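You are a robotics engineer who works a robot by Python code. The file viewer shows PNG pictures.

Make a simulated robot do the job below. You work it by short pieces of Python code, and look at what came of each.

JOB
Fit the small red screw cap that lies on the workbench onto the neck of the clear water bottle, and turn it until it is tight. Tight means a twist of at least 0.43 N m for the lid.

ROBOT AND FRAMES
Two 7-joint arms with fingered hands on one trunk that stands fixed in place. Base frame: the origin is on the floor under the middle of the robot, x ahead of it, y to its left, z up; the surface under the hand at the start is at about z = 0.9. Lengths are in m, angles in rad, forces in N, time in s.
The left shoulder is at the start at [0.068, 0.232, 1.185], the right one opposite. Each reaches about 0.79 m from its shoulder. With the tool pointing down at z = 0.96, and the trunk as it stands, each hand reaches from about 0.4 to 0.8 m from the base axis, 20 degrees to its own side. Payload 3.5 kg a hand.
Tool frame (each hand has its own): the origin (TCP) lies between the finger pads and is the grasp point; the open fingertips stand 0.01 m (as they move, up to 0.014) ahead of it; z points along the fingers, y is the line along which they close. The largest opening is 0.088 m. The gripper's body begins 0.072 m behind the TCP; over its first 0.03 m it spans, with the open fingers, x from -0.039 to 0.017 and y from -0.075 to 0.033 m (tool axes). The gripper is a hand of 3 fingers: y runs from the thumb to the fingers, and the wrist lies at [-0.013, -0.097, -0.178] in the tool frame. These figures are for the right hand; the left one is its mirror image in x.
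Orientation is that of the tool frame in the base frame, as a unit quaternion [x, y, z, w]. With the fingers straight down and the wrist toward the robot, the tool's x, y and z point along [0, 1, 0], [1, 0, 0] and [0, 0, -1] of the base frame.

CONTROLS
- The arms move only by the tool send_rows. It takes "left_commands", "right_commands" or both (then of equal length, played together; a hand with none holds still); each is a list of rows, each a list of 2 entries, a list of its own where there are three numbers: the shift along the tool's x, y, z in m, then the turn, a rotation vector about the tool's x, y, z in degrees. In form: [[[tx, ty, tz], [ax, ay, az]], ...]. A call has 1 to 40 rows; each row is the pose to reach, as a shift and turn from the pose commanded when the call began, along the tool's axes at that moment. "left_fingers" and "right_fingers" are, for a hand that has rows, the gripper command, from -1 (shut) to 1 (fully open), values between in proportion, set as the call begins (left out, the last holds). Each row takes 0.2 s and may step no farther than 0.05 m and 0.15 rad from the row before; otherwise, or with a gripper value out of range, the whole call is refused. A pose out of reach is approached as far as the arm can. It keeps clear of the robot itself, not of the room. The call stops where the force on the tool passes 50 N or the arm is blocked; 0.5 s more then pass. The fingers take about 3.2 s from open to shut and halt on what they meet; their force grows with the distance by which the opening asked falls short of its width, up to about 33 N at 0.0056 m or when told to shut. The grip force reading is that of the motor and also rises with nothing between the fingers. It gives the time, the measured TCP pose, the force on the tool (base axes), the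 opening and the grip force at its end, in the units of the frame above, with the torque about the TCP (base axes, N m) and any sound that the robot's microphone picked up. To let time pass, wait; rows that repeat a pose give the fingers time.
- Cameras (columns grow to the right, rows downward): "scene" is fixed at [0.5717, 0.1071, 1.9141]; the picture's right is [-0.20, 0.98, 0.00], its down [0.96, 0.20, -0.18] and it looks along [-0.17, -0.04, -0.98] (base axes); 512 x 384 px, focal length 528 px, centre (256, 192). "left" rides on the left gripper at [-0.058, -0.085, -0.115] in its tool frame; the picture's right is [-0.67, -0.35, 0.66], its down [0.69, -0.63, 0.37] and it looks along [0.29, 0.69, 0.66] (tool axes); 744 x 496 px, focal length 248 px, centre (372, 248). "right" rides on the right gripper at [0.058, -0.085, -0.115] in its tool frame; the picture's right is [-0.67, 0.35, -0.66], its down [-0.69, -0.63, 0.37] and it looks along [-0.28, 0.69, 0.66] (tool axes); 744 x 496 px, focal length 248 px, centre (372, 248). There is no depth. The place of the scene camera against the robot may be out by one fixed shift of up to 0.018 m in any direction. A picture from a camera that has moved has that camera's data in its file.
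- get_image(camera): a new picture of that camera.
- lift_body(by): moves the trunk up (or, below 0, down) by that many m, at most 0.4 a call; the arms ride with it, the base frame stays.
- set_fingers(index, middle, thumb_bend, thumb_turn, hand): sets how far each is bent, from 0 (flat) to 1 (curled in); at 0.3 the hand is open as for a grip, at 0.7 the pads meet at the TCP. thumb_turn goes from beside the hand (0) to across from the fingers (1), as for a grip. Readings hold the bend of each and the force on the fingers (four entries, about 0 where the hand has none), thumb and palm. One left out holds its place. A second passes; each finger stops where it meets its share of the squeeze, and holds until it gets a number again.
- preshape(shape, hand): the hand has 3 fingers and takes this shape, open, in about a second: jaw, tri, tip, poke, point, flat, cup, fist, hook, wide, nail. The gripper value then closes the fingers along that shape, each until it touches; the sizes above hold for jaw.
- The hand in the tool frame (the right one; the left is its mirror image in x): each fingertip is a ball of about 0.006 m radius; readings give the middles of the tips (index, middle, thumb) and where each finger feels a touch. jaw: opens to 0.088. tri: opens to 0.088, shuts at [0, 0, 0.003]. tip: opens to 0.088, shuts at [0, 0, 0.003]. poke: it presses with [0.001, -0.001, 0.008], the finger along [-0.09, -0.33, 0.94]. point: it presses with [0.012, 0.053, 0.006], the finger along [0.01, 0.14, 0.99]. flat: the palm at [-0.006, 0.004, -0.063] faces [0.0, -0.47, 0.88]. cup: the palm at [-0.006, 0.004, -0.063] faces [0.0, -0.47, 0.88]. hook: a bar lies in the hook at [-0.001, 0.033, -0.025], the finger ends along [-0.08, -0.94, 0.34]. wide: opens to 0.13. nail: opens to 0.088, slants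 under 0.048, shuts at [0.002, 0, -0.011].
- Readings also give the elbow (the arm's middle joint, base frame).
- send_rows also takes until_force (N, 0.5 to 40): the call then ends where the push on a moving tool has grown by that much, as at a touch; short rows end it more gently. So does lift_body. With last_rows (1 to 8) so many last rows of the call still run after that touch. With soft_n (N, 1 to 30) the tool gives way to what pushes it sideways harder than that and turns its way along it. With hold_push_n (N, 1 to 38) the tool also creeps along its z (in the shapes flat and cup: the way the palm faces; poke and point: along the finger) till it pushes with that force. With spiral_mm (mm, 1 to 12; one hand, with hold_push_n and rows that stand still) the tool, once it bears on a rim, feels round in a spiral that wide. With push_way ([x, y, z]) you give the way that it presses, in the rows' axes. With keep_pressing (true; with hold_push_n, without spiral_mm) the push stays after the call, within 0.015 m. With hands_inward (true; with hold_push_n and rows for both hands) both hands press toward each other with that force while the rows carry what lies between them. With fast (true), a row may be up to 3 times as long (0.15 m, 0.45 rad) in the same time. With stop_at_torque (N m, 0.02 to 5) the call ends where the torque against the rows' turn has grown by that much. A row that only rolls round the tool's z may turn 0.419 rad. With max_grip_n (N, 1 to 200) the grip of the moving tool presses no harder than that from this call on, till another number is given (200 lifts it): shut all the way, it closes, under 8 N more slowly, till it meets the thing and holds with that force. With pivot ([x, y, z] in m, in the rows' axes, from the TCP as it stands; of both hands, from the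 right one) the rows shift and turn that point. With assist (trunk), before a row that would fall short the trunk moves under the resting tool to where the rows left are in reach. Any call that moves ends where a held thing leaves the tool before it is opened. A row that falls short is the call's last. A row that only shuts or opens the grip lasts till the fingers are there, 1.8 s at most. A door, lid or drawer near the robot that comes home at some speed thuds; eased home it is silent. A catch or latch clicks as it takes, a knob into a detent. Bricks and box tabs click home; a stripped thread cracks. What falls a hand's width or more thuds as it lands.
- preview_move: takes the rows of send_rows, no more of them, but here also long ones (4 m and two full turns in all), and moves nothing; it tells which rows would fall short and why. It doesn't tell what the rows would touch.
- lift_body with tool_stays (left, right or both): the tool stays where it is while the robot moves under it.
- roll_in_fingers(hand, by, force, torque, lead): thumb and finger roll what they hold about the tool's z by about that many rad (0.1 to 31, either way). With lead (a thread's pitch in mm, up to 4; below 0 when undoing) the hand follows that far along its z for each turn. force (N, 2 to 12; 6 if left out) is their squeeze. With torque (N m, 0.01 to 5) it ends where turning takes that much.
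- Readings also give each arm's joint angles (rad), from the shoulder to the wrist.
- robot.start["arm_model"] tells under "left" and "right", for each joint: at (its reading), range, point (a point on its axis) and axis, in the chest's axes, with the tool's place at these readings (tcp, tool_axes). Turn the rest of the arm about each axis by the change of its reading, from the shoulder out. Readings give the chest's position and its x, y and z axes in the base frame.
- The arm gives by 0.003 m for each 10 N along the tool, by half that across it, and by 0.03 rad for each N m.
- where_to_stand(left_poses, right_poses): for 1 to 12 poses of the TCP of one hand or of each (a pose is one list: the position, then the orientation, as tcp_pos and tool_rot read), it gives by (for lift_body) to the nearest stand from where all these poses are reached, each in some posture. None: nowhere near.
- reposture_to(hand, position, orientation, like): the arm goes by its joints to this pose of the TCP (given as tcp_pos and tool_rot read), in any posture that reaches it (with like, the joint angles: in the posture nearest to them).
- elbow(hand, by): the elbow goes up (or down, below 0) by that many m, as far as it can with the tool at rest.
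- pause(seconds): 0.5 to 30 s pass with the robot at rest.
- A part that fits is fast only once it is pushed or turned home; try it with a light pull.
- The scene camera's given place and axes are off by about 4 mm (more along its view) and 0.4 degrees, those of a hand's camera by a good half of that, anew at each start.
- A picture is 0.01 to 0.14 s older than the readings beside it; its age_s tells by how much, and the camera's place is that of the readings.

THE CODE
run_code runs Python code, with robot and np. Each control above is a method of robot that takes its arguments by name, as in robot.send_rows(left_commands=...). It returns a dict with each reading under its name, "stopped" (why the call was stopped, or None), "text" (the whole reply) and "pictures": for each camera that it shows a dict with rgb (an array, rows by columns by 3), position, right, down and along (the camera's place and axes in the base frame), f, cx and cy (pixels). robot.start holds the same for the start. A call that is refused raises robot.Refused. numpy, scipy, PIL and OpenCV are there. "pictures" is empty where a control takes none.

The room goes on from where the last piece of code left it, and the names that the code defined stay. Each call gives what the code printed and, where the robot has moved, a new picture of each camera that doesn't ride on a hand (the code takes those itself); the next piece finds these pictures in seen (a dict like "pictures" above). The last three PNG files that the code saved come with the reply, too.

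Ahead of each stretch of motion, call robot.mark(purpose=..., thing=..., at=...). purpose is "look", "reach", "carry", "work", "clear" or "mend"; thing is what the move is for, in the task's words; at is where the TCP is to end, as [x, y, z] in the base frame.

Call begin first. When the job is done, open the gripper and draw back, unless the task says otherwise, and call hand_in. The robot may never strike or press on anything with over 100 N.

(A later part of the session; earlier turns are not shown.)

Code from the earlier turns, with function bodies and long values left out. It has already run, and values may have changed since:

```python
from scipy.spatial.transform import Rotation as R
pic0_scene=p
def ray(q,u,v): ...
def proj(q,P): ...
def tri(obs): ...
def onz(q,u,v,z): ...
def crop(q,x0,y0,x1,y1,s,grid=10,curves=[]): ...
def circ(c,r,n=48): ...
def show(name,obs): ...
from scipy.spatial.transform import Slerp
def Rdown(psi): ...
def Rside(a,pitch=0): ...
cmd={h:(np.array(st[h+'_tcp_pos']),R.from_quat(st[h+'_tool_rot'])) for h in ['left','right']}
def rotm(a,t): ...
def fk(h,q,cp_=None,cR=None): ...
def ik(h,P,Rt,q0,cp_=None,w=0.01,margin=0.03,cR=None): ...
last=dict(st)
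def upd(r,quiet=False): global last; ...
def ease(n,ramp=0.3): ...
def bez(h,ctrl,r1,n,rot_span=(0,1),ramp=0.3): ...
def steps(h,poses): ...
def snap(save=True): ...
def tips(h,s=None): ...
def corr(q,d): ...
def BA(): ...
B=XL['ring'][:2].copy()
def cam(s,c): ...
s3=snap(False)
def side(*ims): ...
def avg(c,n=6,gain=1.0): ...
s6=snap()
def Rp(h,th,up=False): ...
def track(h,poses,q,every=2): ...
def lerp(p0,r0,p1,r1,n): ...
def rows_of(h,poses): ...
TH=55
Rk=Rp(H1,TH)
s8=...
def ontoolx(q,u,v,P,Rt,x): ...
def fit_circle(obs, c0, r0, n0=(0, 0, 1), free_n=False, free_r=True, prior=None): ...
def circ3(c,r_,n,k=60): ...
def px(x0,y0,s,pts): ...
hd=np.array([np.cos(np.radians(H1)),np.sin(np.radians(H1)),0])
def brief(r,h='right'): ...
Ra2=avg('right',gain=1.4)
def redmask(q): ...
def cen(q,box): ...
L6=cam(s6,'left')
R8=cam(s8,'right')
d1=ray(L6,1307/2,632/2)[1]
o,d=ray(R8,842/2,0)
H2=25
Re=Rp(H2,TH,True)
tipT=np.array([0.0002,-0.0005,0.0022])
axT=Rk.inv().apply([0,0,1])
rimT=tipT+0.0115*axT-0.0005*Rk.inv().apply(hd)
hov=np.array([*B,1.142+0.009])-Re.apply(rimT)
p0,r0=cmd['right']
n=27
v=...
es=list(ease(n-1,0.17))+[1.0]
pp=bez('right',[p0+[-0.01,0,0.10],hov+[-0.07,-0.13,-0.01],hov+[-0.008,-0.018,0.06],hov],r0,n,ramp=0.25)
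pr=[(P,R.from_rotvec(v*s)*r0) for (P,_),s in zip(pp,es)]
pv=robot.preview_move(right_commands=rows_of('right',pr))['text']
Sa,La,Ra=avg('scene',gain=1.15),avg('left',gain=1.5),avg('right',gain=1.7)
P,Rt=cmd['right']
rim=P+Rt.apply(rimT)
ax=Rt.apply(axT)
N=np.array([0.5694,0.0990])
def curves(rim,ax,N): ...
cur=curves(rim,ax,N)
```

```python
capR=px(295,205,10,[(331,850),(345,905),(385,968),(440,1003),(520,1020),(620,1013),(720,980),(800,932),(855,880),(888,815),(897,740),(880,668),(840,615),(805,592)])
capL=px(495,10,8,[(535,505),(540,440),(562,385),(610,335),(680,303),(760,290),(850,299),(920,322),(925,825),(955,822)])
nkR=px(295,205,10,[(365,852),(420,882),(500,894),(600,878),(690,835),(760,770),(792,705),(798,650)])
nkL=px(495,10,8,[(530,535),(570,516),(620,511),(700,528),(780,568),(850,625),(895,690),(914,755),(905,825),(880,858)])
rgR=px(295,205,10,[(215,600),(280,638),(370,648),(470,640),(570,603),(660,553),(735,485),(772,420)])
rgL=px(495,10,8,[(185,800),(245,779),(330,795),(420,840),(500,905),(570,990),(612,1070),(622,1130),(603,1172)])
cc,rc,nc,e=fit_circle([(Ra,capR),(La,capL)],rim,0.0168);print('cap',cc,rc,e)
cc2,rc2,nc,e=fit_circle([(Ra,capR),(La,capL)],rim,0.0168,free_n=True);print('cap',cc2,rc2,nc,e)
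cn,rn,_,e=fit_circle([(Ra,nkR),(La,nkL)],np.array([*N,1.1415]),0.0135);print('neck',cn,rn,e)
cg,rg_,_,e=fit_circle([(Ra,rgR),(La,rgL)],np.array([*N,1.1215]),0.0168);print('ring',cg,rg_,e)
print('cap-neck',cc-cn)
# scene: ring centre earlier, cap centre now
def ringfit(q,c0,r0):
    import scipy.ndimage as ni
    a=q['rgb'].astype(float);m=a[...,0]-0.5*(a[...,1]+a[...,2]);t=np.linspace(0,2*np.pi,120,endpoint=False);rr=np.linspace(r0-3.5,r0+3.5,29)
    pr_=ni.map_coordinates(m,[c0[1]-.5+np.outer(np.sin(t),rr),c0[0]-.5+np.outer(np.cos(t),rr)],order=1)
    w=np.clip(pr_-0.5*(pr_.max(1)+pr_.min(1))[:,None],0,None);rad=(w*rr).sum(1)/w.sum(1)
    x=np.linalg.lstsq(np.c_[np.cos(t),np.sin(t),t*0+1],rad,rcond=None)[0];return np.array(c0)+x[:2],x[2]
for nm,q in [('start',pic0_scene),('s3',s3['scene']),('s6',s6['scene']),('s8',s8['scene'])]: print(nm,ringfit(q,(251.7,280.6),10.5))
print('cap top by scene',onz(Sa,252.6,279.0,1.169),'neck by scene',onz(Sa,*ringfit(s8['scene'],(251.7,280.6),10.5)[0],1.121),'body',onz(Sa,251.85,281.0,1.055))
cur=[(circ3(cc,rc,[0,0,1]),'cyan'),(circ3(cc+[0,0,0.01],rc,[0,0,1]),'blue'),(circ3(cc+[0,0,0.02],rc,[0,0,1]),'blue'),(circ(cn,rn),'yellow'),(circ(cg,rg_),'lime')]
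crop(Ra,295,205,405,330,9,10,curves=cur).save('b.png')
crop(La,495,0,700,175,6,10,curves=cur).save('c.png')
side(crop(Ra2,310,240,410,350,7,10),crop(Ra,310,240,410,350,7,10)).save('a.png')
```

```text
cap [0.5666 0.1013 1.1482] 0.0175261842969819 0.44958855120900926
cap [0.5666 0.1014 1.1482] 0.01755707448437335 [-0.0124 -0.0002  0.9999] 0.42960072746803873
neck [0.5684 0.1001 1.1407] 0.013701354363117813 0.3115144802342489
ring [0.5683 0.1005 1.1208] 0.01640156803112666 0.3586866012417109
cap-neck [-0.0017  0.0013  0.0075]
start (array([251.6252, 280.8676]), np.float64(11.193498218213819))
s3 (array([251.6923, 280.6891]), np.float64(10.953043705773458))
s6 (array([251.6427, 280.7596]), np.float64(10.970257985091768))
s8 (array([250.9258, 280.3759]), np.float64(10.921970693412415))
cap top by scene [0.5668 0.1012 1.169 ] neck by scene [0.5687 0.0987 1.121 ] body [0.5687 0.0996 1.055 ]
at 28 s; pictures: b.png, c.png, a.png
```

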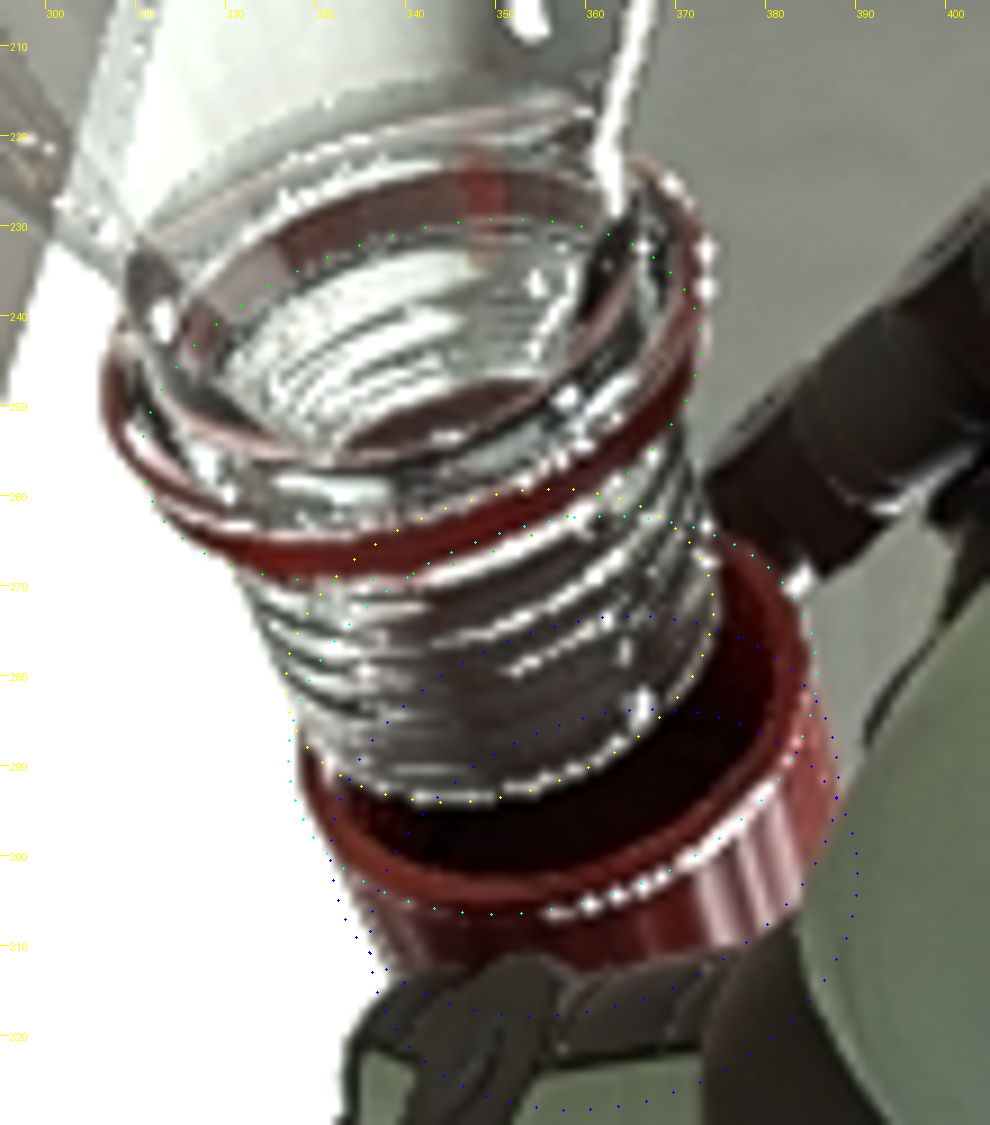

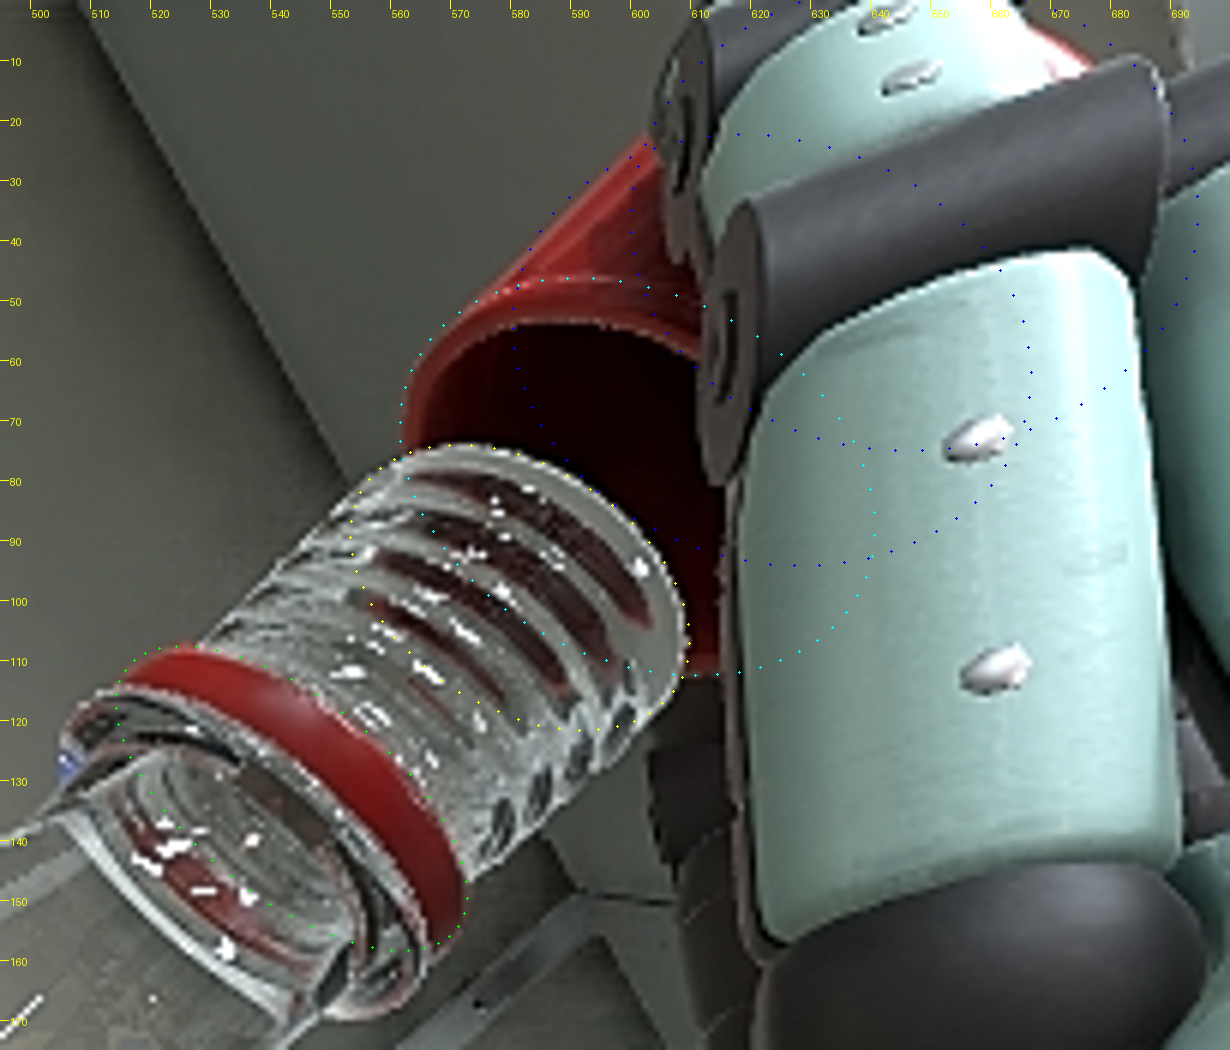

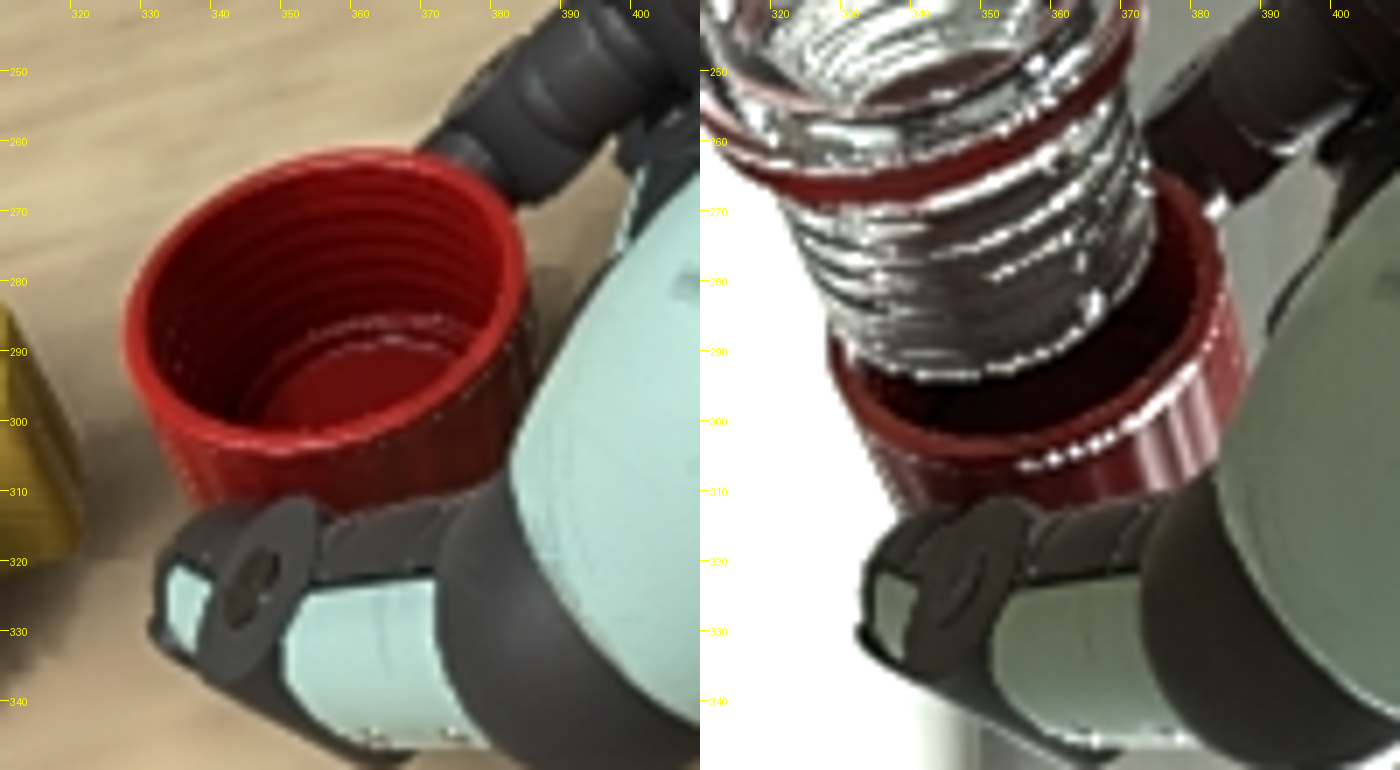

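```python
p0,r0=cmd['right']
d=np.array([0.0018,-0.0015,-0.0055])
pr=[(p0+d*np.array([a,a,b]),r0) for a,b in [(0.5,0.25),(0.9,0.65),(1,1)]]
r=upd(robot.send_rows(right_commands=rows_of('right',pr)),True);brief(r);print(cmd['right'][0]-p0)
Sa,La,Ra=avg('scene',gain=1.15),avg('left',gain=1.5),avg('right',gain=1.7)
cc_=cc+cmd['right'][0]-p0
cur=[(circ3(cc_,rc,[0,0,1]),'cyan'),(circ(cn,rn),'yellow'),(circ(cg,rg_),'lime')]
side(crop(Sa,222,250,282,310,13,5),crop(Sa,222,250,282,310,13,5,curves=cur)).save('a.png')
crop(Ra,295,205,405,330,10,10,curves=cur).save('b.png')
crop(La,495,10,645,175,8,10,curves=cur).save('c.png')
```

```text
t 28.8 stopped None None
  right_tcp_pos [0.5687, 0.0997, 1.1532]
  right_tool_rot [-0.104, 0.452, 0.193, 0.865]
  right_force [-0.8, -0.9, 0.1]
  right_ft_torque [-0.03, 0.0, 0.02]
  right_gripper_width 0.0301
  right_finger_force 2.7
  right_shape tip
  right_bend [0.55, 0.97, 0.57, 1.0]
  right_finger forces [2.8, 0.1, 0.0, 0.1, 2.7, 0.0]
  right_fingertips [[0.0003, 0.0206, 0.0025], [-0.0068, -0.0025, -0.0445], [-0.0013, -0.0219, 0.003]]
  right_touch [[0.0, 0.0171, 0.0036], None, [-0.0007, -0.0177, 0.0021]]
  right_joint angles [0.904, 0.253, -0.592, 1.567, -0.67, 0.278, -0.627]
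  right_elbow [0.2915, -0.2598, 0.9705]
  right joints allow a turn about the tool's z of [1.571, -4.189]
[ 0.0016  0.     -0.0056]
at 29 s; pictures: scene, a.png, b.png, c.png
```

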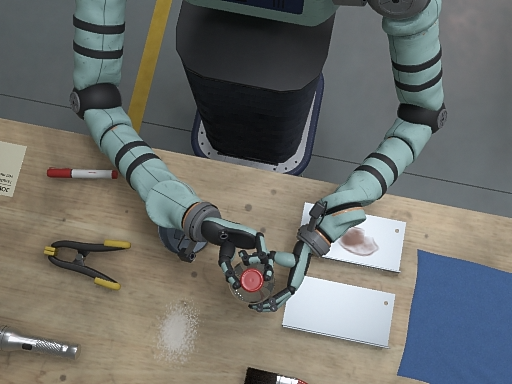

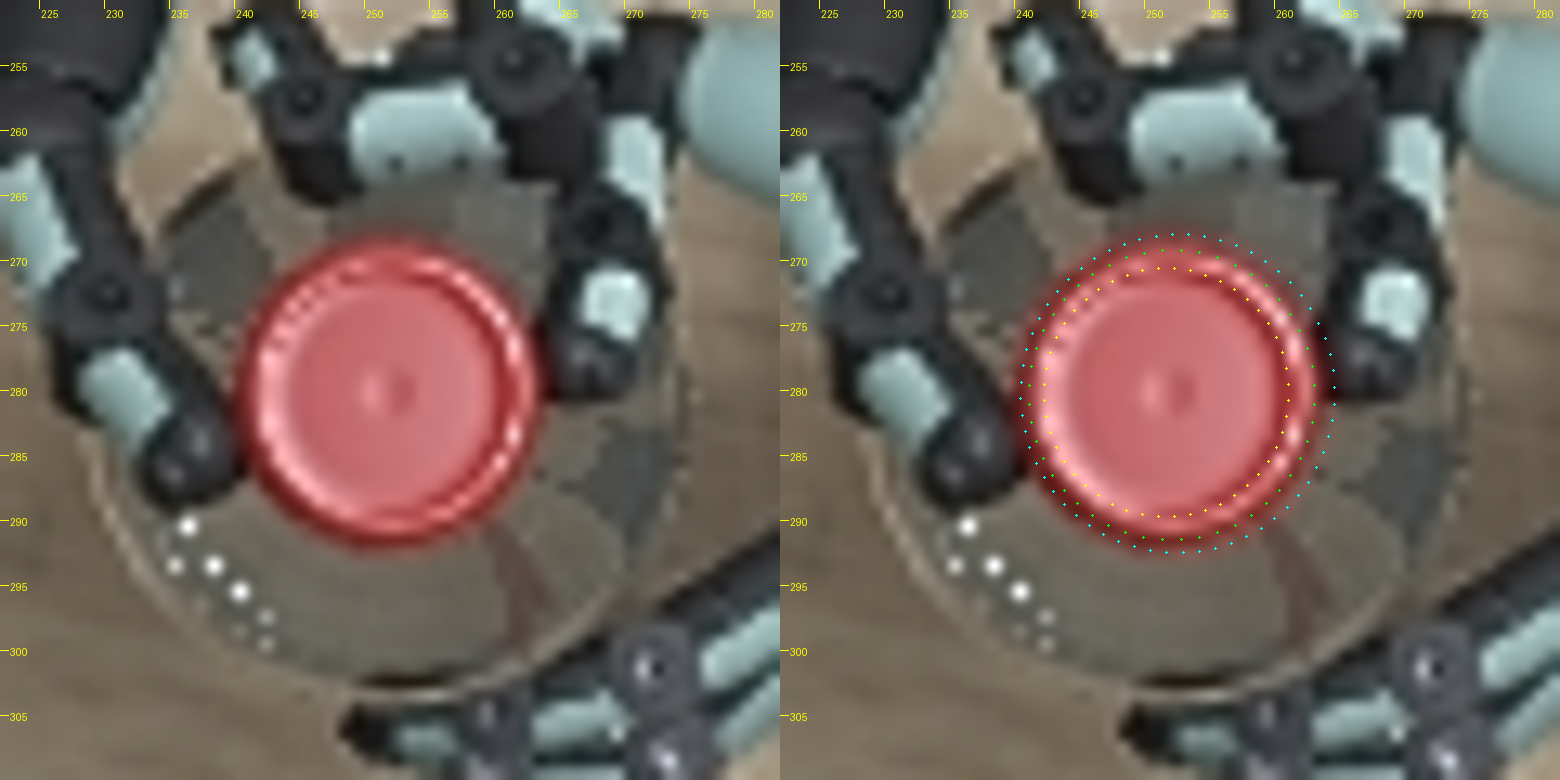

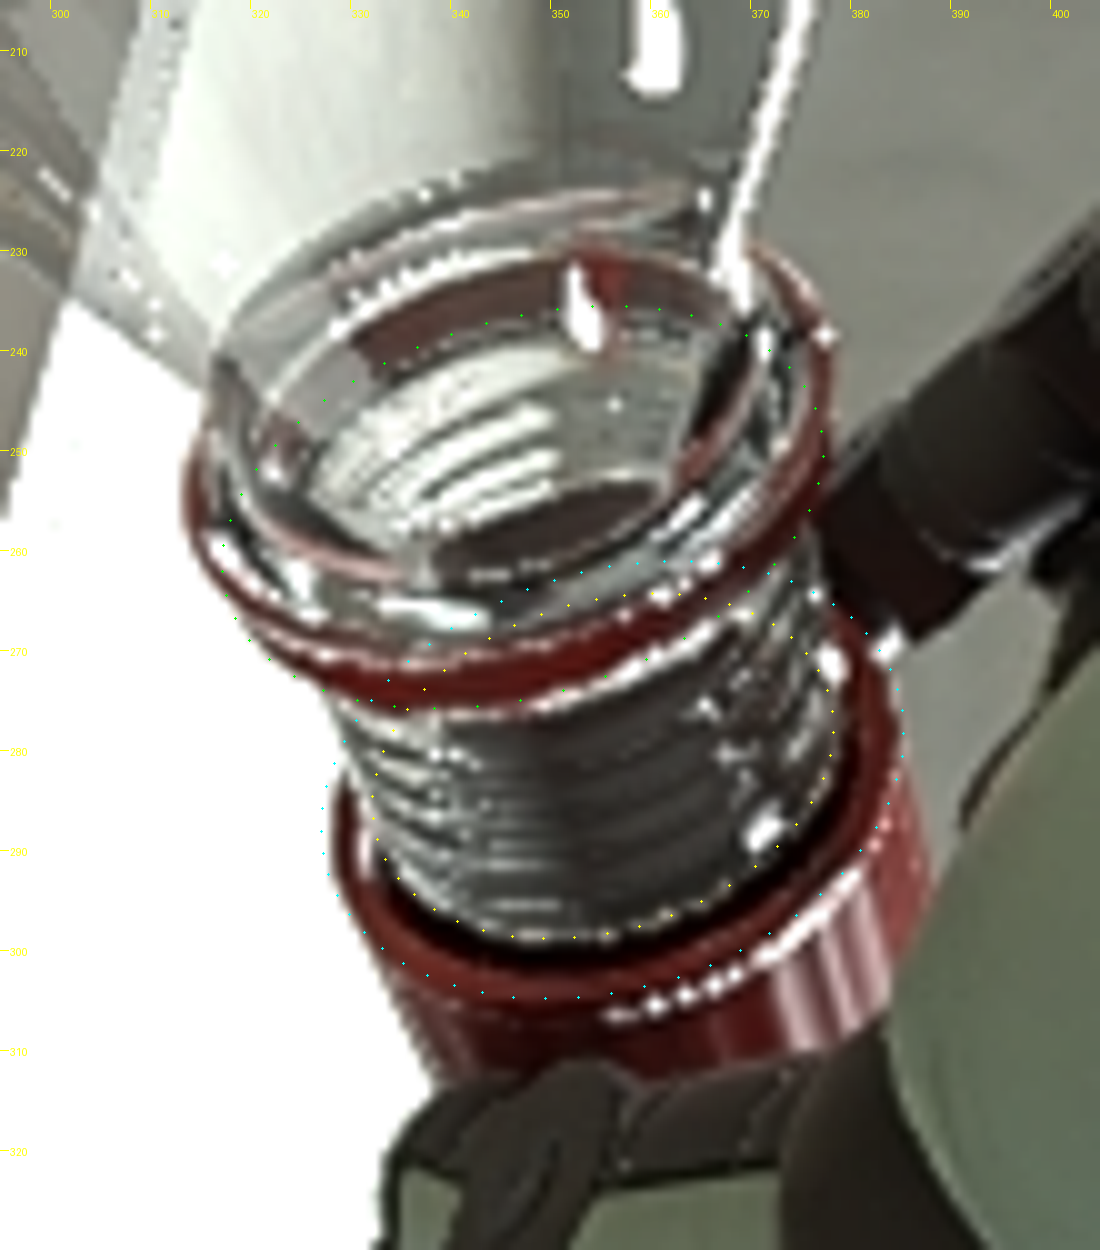

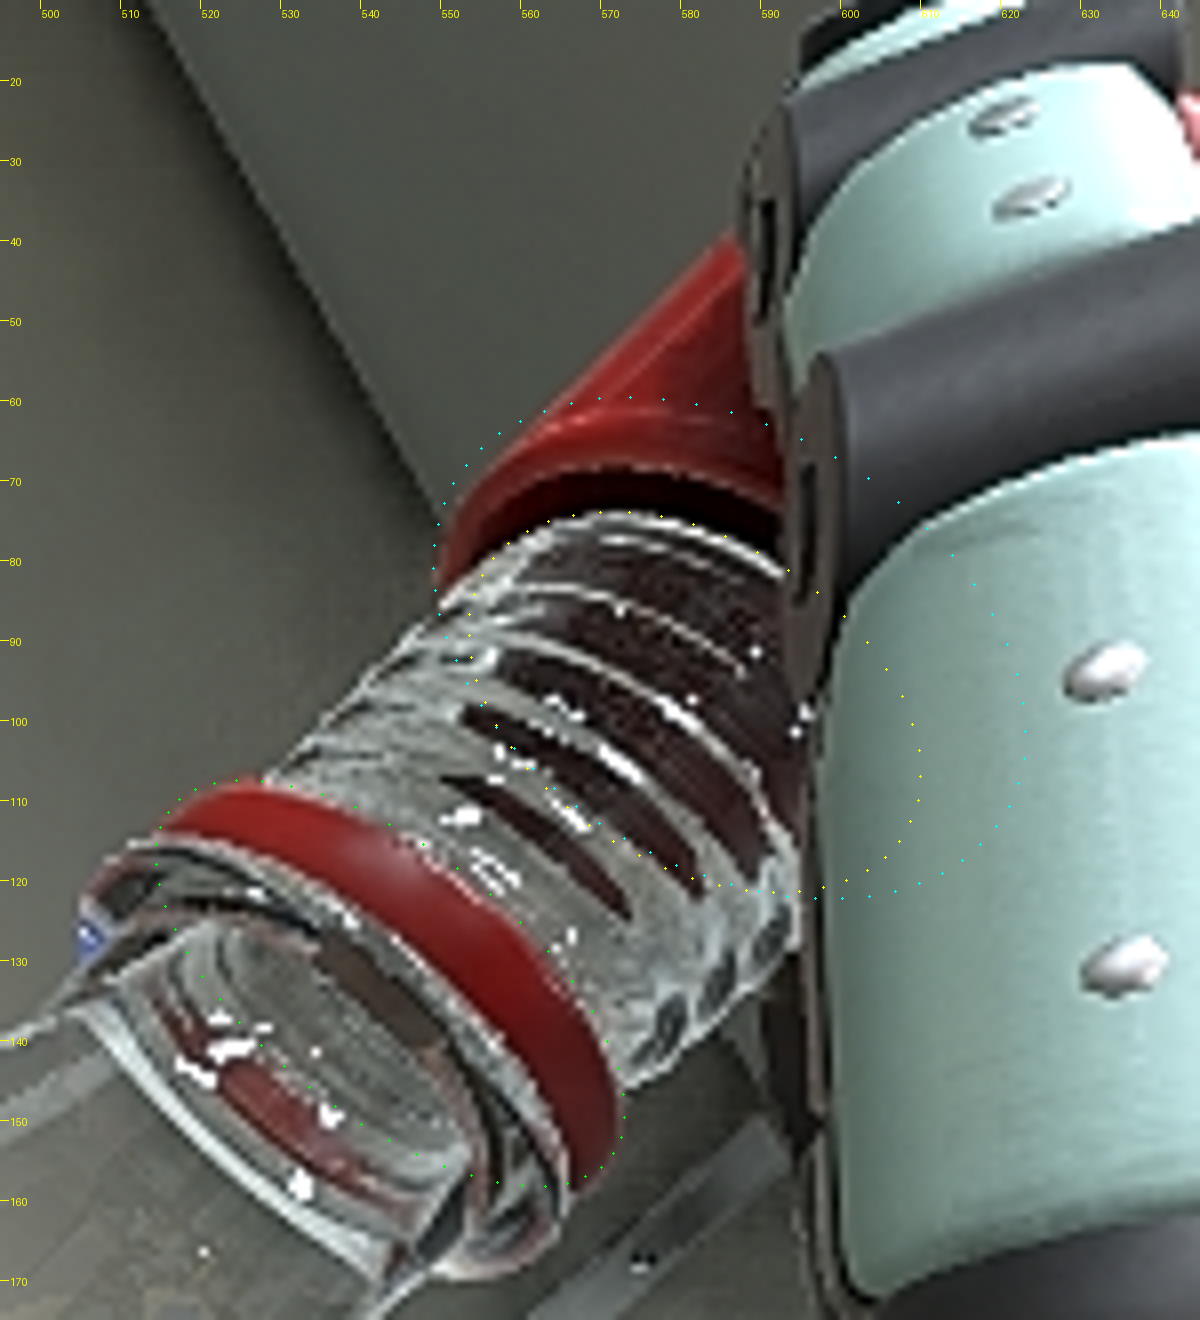

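```python
p0,r0=cmd['right']; z_rim_ref=(p0[2],cc_[2])
pr=[(p0+np.array([0.0002*min(1,i/2),-0.0001*min(1,i/2),-0.0016*i]),r0) for i in range(1,13)]
r=upd(robot.send_rows(right_commands=rows_of('right',pr),until_force=2.0));print(cmd['right'][0]-p0)
Sa,La,Ra=avg('scene',gain=1.15),avg('left',gain=1.5),avg('right',gain=1.7)
cc_=cc_+cmd['right'][0]-p0
cur=[(circ3([cn[0],cn[1],cc_[2]],rc,[0,0,1]),'cyan'),(circ(cn,rn),'yellow'),(circ(cg,rg_),'lime')]
side(crop(Sa,222,250,282,310,13,5),crop(Sa,222,250,282,310,13,5,curves=cur)).save('a.png')
crop(Ra,295,205,405,330,10,10,curves=cur).save('b.png')
crop(La,495,10,645,175,8,10,curves=cur).save('c.png')
```

```text
clock: 31.9
left_tcp_pos: [0.5704, 0.0959, 1.0061]
left_tool_rot: [0.406, 0.58, -0.406, 0.579]
left_force: [0.0, -0.3, 0.2]
left_ft_torque: [0.03, -0.01, 0.06]
left_gripper_width: 0.067
left_finger_force: 16.0
left_shape: wide
left_bend: [0.39, 0.4, 0.41, 0.99]
left_finger forces: [9.3, 5.6, 0.0, 0.0, 15.0, 0.0]
left_fingertips: [[-0.0048, 0.0389, 0.004], [0.0086, 0.0393, 0.0044], [0.0, -0.0392, 0.0021]]
left_touch: [[-0.0051, 0.036, 0.0022], [0.0099, 0.0358, 0.0024], [-0.0004, -0.0342, 0.0026]]
left_joint angles: [0.431, 0.504, -0.318, 1.862, 0.717, -0.422, 1.677]
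left_elbow: [0.1742, 0.3671, 0.916]
right_tcp_pos: [0.5689, 0.0996, 1.1367]
right_tool_rot: [-0.104, 0.452, 0.193, 0.865]
right_force: [0.3, -0.2, 1.3]
right_ft_torque: [0.04, 0.0, 0.0]
right_gripper_width: 0.0313
right_finger_force: 3.0
right_shape: tip
right_bend: [0.55, 0.97, 0.55, 1.0]
right_finger forces: [2.5, 0.1, 0.0, 0.0, 3.0, 0.0]
right_fingertips: [[-0.0008, 0.0215, 0.0034], [-0.0068, -0.0025, -0.0445], [-0.0009, -0.0216, 0.0021]]
right_touch: [[0.0002, 0.0184, 0.0039], -, [-0.0006, -0.0174, 0.0022]]
right_joint angles: [0.866, 0.227, -0.578, 1.543, -0.686, 0.33, -0.679]
right_elbow: [0.2817, -0.2545, 0.9612]
right joints allow a turn about the tool's z of: [1.571, -5.236]
trunk travel left (down, up): [-0.242, 0.213]
chest position: [0.0103, 0.0008, 1.1651]
chest axes: [[0.9923, -0.0001, -0.1237], [0.0, 1.0, -0.0005], [0.1237, 0.0005, 0.9923]]
stopped in row 12 (right hand): the force on the tool changed by as much as was asked; the commanded pose now lies on the row's line, as far along as the tool got
[ 0.0002 -0.0001 -0.0165]
at 32 s; pictures: scene, a.png, b.png, c.png
```

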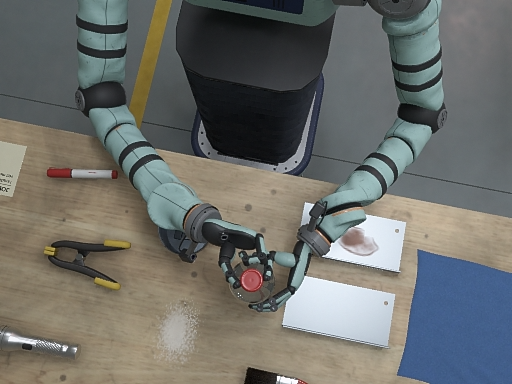

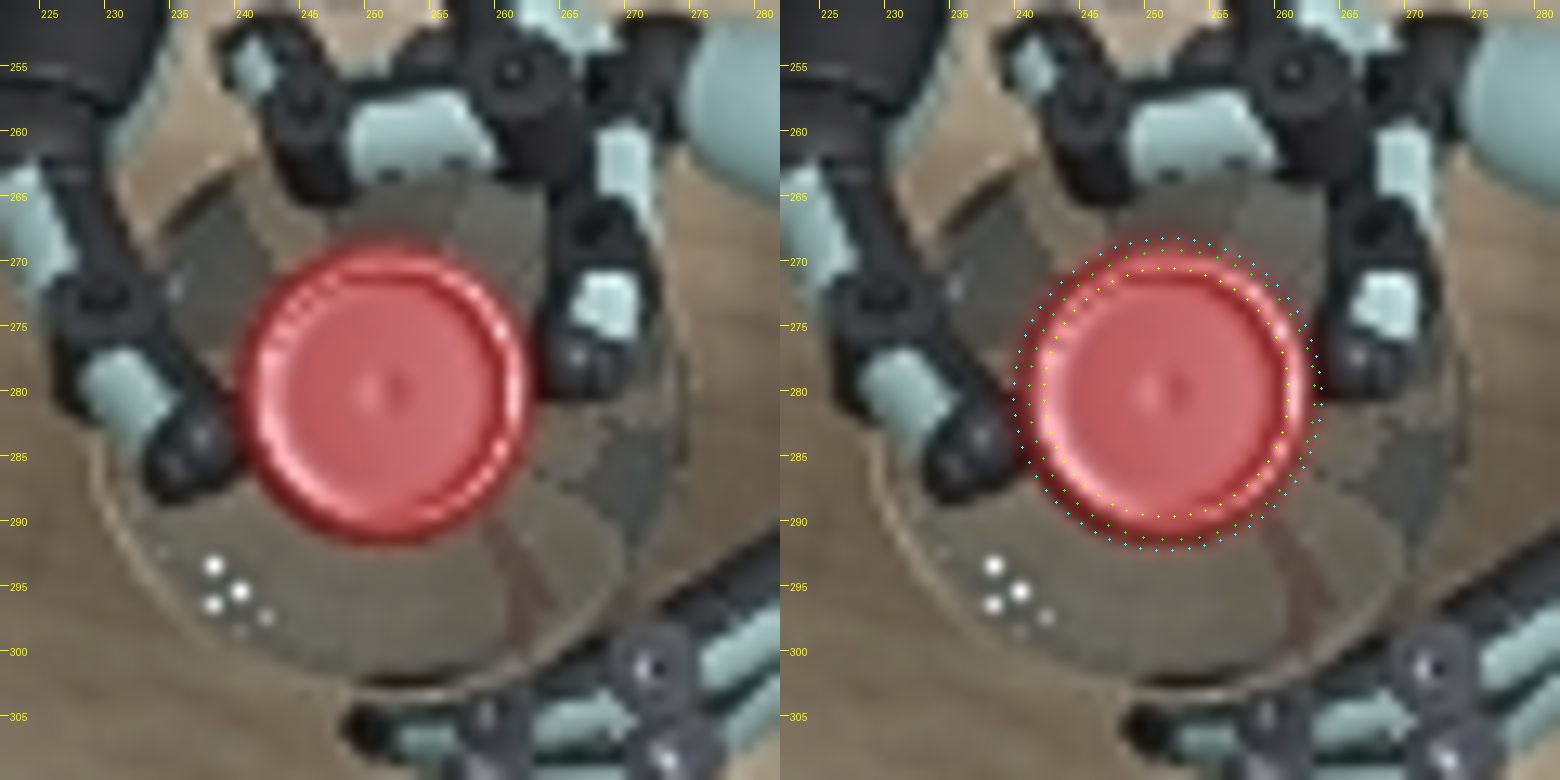

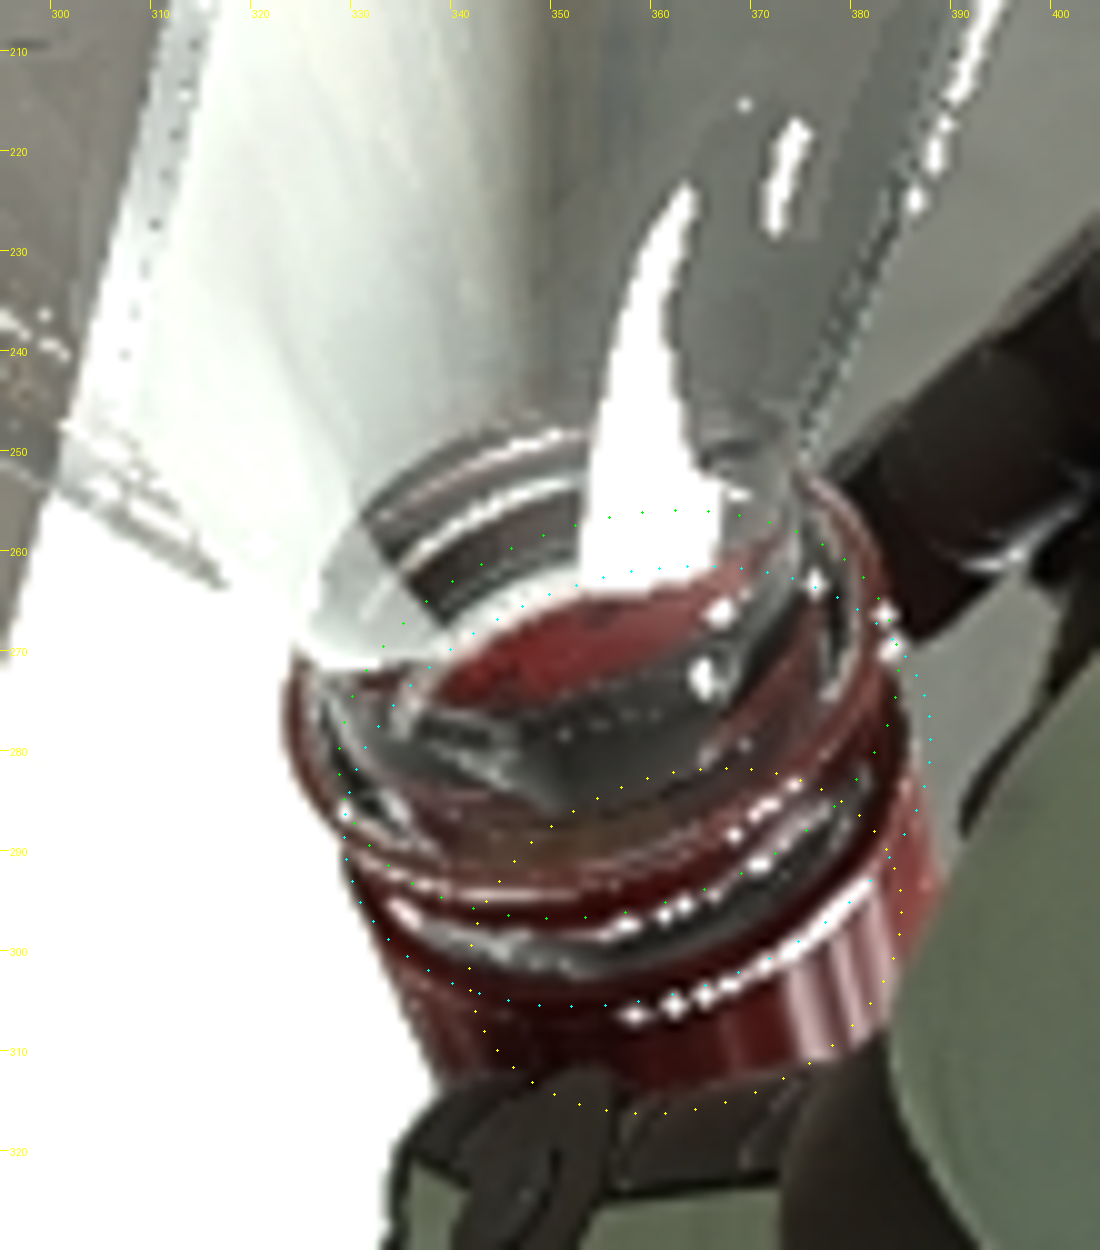

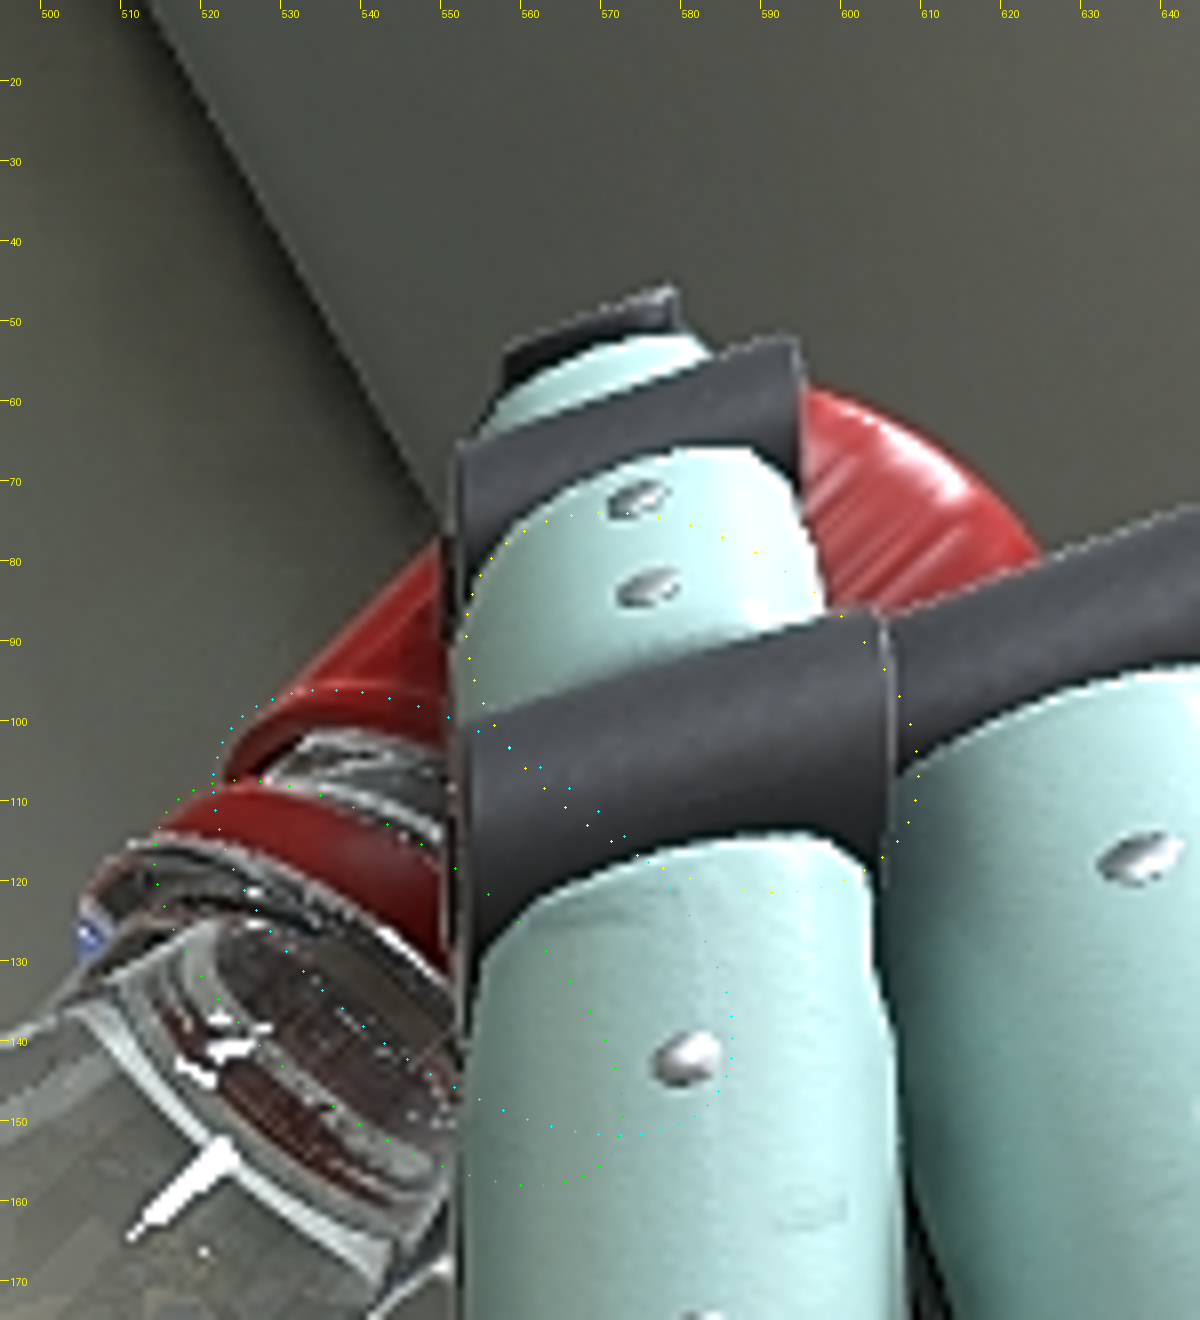

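```python
p0,r0=cmd['right']
K=p0+r0.apply([-0.0003,-0.0003,0.0025])-0.0007*np.array([np.cos(np.radians(H2)),np.sin(np.radians(H2)),0])   # cap centre at grip height, by the right arm
print('cap centre by arm',K,'by cameras',cn)
K=np.array([0.5690,0.1002,1.1375])
sph=np.array([[0,0.033,0.003,0.0065],[0,0.036,-0.012,0.0075],[0.002,0.036,-0.03,0.008],[0,-0.033,0.003,0.0065],[0,-0.037,-0.016,0.008],[0,-0.03,-0.04,0.011],[0,-0.018,-0.06,0.014],[-0.008,0.003,-0.0255,0.007],[-0.008,0.015,-0.026,0.007],[-0.009,0.026,-0.026,0.008],[-0.007,-0.003,-0.039,0.006]])
def clear(P,r_):
    X=P+r_.apply(sph[:,:3]);rad=np.linalg.norm(X[:,:2]-K[:2],axis=1)
    rb=np.interp(X[:,2],[1.05,1.065,1.11,1.115],[0.037,0.034,0.016,0.018])
    d=np.hypot(np.clip(rad-rb,0,None),np.clip(X[:,2]-1.147,0,None))-sph[:,3];return d.min(),d.argmin()
def regrip(ps,n=20,up=0.008,back=0.012):
    Rf=Rdown(ps);pf=K-Rf.apply([0,0,0.0027])-[0,0,0.001];sl=Slerp([0,1],R.concatenate([r0,Rf]));out=[]
    for s in ease(n,0.2):
        r_=sl(s);b=np.sin(np.pi*s)**0.8 if s<1 else 0
        out.append((p0+(pf-p0)*s+b*(np.array([0,0,up])-back*r_.apply([0,0,1])),r_))
    return out
for ps in (90,80):
    pr=regrip(ps);print(steps('right',pr),[round(clear(*a)[0]*1000,1) for a in pr])
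    sw=[(pr[-1][0],Rdown(s)) for s in range(ps-10,-41,-10)]
    track('right',pr+sw,np.array(last['right_joint angles']))
    print(robot.preview_move(right_commands=rows_of('right',pr+sw))['text'])
```

```text
cap centre by arm [0.5701 0.0998 1.1384] by cameras [0.5684 0.1001 1.1407]
(np.float64(0.0031259633695960034), 0.12893508345156318) [np.float64(1.9), np.float64(3.7), np.float64(6.0), np.float64(8.2), np.float64(8.5), np.float64(8.7), np.float64(8.9), np.float64(9.3), np.float64(9.8), np.float64(10.0), np.float64(9.9), np.float64(9.7), np.float64(9.5), np.float64(9.2), np.float64(8.6), np.float64(8.2), np.float64(8.4), np.float64(8.5), np.float64(8.5), np.float64(8.5)]
2 [0.567 0.099 1.137] [ 0.91  0.3  -0.66  1.61 -0.61  0.16 -0.53] 0.0001 el [ 0.29 -0.27  0.97] wr [ 0.46 -0.06  1.06] cam [ 0.54 -0.01  1.03]
4 [0.563 0.097 1.14 ] [ 1.07  0.49 -0.86  1.75 -0.27 -0.21 -0.29] 0.0001 el [ 0.32 -0.31  1.02] wr [ 0.44 -0.06  1.1 ] cam [ 0.51 -0.01  1.05]
6 [0.56  0.097 1.143] [ 1.27  0.62 -1.    1.84  0.14 -0.47 -0.15] 0.0001 el [ 0.34 -0.33  1.09] wr [ 0.43 -0.05  1.14] cam [ 0.48 -0.02  1.07]
8 [0.558 0.096 1.148] [ 1.47  0.69 -1.1   1.85  0.54 -0.61 -0.05] 0.0001 el [ 0.36 -0.33  1.15] wr [ 0.42 -0.05  1.19] cam [ 0.46 -0.02  1.11]
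10 [0.559 0.097 1.151] [ 1.68  0.73 -1.22  1.77  0.97 -0.64 -0.06] 0.0001 el [ 0.36 -0.32  1.21] wr [ 0.43 -0.04  1.23] cam [ 0.45 -0.01  1.14]
12 [0.561 0.098 1.153] [ 1.81  0.71 -1.27  1.62  1.49 -0.71 -0.24] 0.0001 el [ 0.36 -0.3   1.25] wr [ 0.46 -0.03  1.27] cam [ 0.45 -0.01  1.18]
14 [0.564 0.099 1.153] [ 1.84  0.62 -1.22  1.41  1.91 -0.93 -0.36] 0.0001 el [ 0.36 -0.27  1.25] wr [ 0.49 -0.02  1.3 ] cam [ 0.46 -0.    1.21]
16 [0.567 0.1   1.149] [ 1.88  0.51 -1.19  1.12  2.23 -1.2  -0.38] 0.0001 el [ 0.36 -0.24  1.25] wr [ 0.53 -0.01  1.32] cam [0.48 0.   1.23]
18 [0.569 0.1   1.143] [ 1.91  0.35 -1.17  0.77  2.47 -1.48 -0.36] 0.0001 el [ 0.36 -0.19  1.25] wr [ 0.57 -0.    1.32] cam [0.5  0.01 1.25]
20 [0.569 0.1   1.139] [ 1.93  0.26 -1.15  0.56  2.57 -1.63 -0.35] 0.0001 el [ 0.35 -0.16  1.25] wr [0.58 0.   1.32] cam [0.51 0.02 1.25]
22 [0.569 0.1   1.139] [ 1.95  0.42 -1.3   0.93  2.35 -1.31  0.05] 0.0001 el [ 0.36 -0.21  1.27] wr [0.55 0.   1.32] cam [0.49 0.04 1.25]
24 [0.569 0.1   1.139] [ 2.04  0.48 -1.47  1.11  2.17 -1.15  0.52] 0.0001 el [ 0.35 -0.22  1.29] wr [0.52 0.02 1.32] cam [0.47 0.07 1.25]
26 [0.569 0.1   1.139] [ 2.17  0.46 -1.65  1.18  2.06 -1.13  1.  ] 0.0001 el [ 0.34 -0.2   1.32] wr [0.49 0.04 1.32] cam [0.47 0.11 1.25]
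28 [0.569 0.1   1.139] [ 2.28  0.38 -1.8   1.15  2.09 -1.23  1.43] 0.0 el [ 0.32 -0.17  1.34] wr [0.48 0.07 1.32] cam [0.48 0.14 1.25]
30 [0.569 0.1   1.139] [ 2.35  0.24 -1.91  1.01  2.24 -1.42  1.77] 0.0 el [ 0.3  -0.13  1.34] wr [0.47 0.1  1.32] cam [0.5  0.17 1.25]
32 [0.569 0.1   1.139] [ 2.35  0.07 -1.98  0.74  2.45 -1.71  2.06] 0.0001 el [ 0.3  -0.08  1.32] wr [0.48 0.14 1.32] cam [0.52 0.19 1.25]
33 [0.569 0.1   1.139] [ 2.3  -0.05 -2.    0.5   2.56 -1.92  2.19] 0.0003 el [ 0.29 -0.06  1.29] wr [0.49 0.15 1.32] cam [0.54 0.2  1.25]
right hand would fall short: row 33 (row 33: the arm would meet the robot's body; short by 0.0 m and 0.087 rad; no clear posture reaches the last pose from here; it does with the tool turned by [0.192, -0.175, 0.0] rad about the base axes; with assist the robot looks for a place from which the rows are in reach)
right fingertips at the last pose, as now bent (base frame): [[0.585, 0.085, 1.136], [0.562, 0.096, 1.183], [0.552, 0.113, 1.137]]
(np.float64(0.00312541241144139), 0.13034486637319256) [np.float64(1.9), np.float64(3.7), np.float64(6.0), np.float64(8.2), np.float64(8.4), np.float64(8.5), np.float64(8.9), np.float64(9.5), np.float64(9.9), np.float64(10.0), np.float64(9.9), np.float64(9.8), np.float64(9.5), np.float64(9.3), np.float64(8.7), np.float64(8.2), np.float64(8.3), np.float64(8.5), np.float64(8.5), np.float64(8.5)]
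2 [0.567 0.099 1.137] [ 0.9   0.3  -0.65  1.61 -0.61  0.16 -0.53] 0.0001 el [ 0.29 -0.27  0.97] wr [ 0.46 -0.05  1.06] cam [ 0.54 -0.01  1.03]
4 [0.563 0.098 1.139] [ 1.04  0.46 -0.83  1.75 -0.28 -0.22 -0.31] 0.0001 el [ 0.32 -0.3   1.01] wr [ 0.44 -0.05  1.09] cam [ 0.5  -0.01  1.04]
6 [0.56  0.097 1.143] [ 1.21  0.56 -0.93  1.85  0.13 -0.53 -0.17] 0.0001 el [ 0.34 -0.32  1.07] wr [ 0.42 -0.05  1.14] cam [ 0.48 -0.01  1.07]
8 [0.558 0.097 1.148] [ 1.37  0.62 -0.98  1.86  0.52 -0.74 -0.06] 0.0001 el [ 0.35 -0.32  1.12] wr [ 0.41 -0.04  1.18] cam [ 0.45 -0.01  1.1 ]
10 [0.559 0.097 1.151] [ 1.52  0.64 -1.02  1.8   0.9  -0.86  0.  ] 0.0 el [ 0.36 -0.31  1.16] wr [ 0.42 -0.03  1.23] cam [ 0.44 -0.    1.14]
12 [0.561 0.098 1.153] [ 1.65  0.63 -1.05  1.67  1.28 -0.94 -0.01] 0.0001 el [ 0.37 -0.29  1.2 ] wr [ 0.44 -0.03  1.26] cam [0.44 0.   1.17]
14 [0.564 0.099 1.153] [ 1.73  0.58 -1.04  1.47  1.64 -1.08 -0.06] 0.0001 el [ 0.37 -0.27  1.22] wr [ 0.47 -0.02  1.29] cam [0.45 0.01 1.21]
16 [0.567 0.1   1.149] [ 1.78  0.49 -1.03  1.22  1.95 -1.26 -0.08] 0.0001 el [ 0.37 -0.24  1.23] wr [ 0.51 -0.01  1.31] cam [0.47 0.02 1.23]
18 [0.569 0.1   1.143] [ 1.83  0.38 -1.01  0.93  2.18 -1.47 -0.08] 0.0001 el [ 0.37 -0.2   1.23] wr [0.55 0.   1.32] cam [0.49 0.02 1.25]
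20 [0.569 0.1   1.139] [ 1.85  0.32 -1.    0.78  2.27 -1.56 -0.08] 0.0 el [ 0.36 -0.19  1.24] wr [0.56 0.   1.32] cam [0.5  0.03 1.25]
22 [0.569 0.1   1.139] [ 1.87  0.42 -1.13  1.03  2.07 -1.37  0.37] 0.0001 el [ 0.36 -0.21  1.25] wr [0.53 0.01 1.32] cam [0.48 0.06 1.25]
24 [0.569 0.1   1.139] [ 1.95  0.46 -1.28  1.15  1.91 -1.33  0.85] 0.0001 el [ 0.36 -0.22  1.27] wr [0.5  0.03 1.32] cam [0.47 0.09 1.25]
26 [0.569 0.1   1.139] [ 2.05  0.43 -1.41  1.17  1.86 -1.41  1.32] 0.0 el [ 0.35 -0.2   1.29] wr [0.48 0.06 1.32] cam [0.47 0.13 1.25]
28 [0.569 0.1   1.139] [ 2.15  0.34 -1.54  1.09  1.94 -1.56  1.71] 0.0 el [ 0.34 -0.17  1.31] wr [0.47 0.09 1.32] cam [0.48 0.16 1.25]
30 [0.569 0.1   1.139] [ 2.22  0.2  -1.64  0.9   2.1  -1.77  2.04] 0.0001 el [ 0.32 -0.12  1.31] wr [0.47 0.12 1.32] cam [0.51 0.18 1.25]
32 [0.569 0.1   1.139] [ 2.22 -0.03 -1.69  0.5   2.29 -2.04  2.27] 0.0002 el [ 0.3  -0.06  1.28] wr [0.49 0.15 1.32] cam [0.54 0.2  1.25]
right hand would fall short: row 32 (row 32: the arm would meet the robot's body; short by 0.0 m and 0.087 rad; no clear posture reaches the last pose from here; it does with the tool turned by [0.192, -0.175, 0.0] rad about the base axes; with assist the robot looks for a place from which the rows are in reach)
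right fingertips at the last pose, as now bent (base frame): [[0.585, 0.085, 1.136], [0.562, 0.096, 1.183], [0.552, 0.113, 1.137]]
at 32 s; pictures: scene
```

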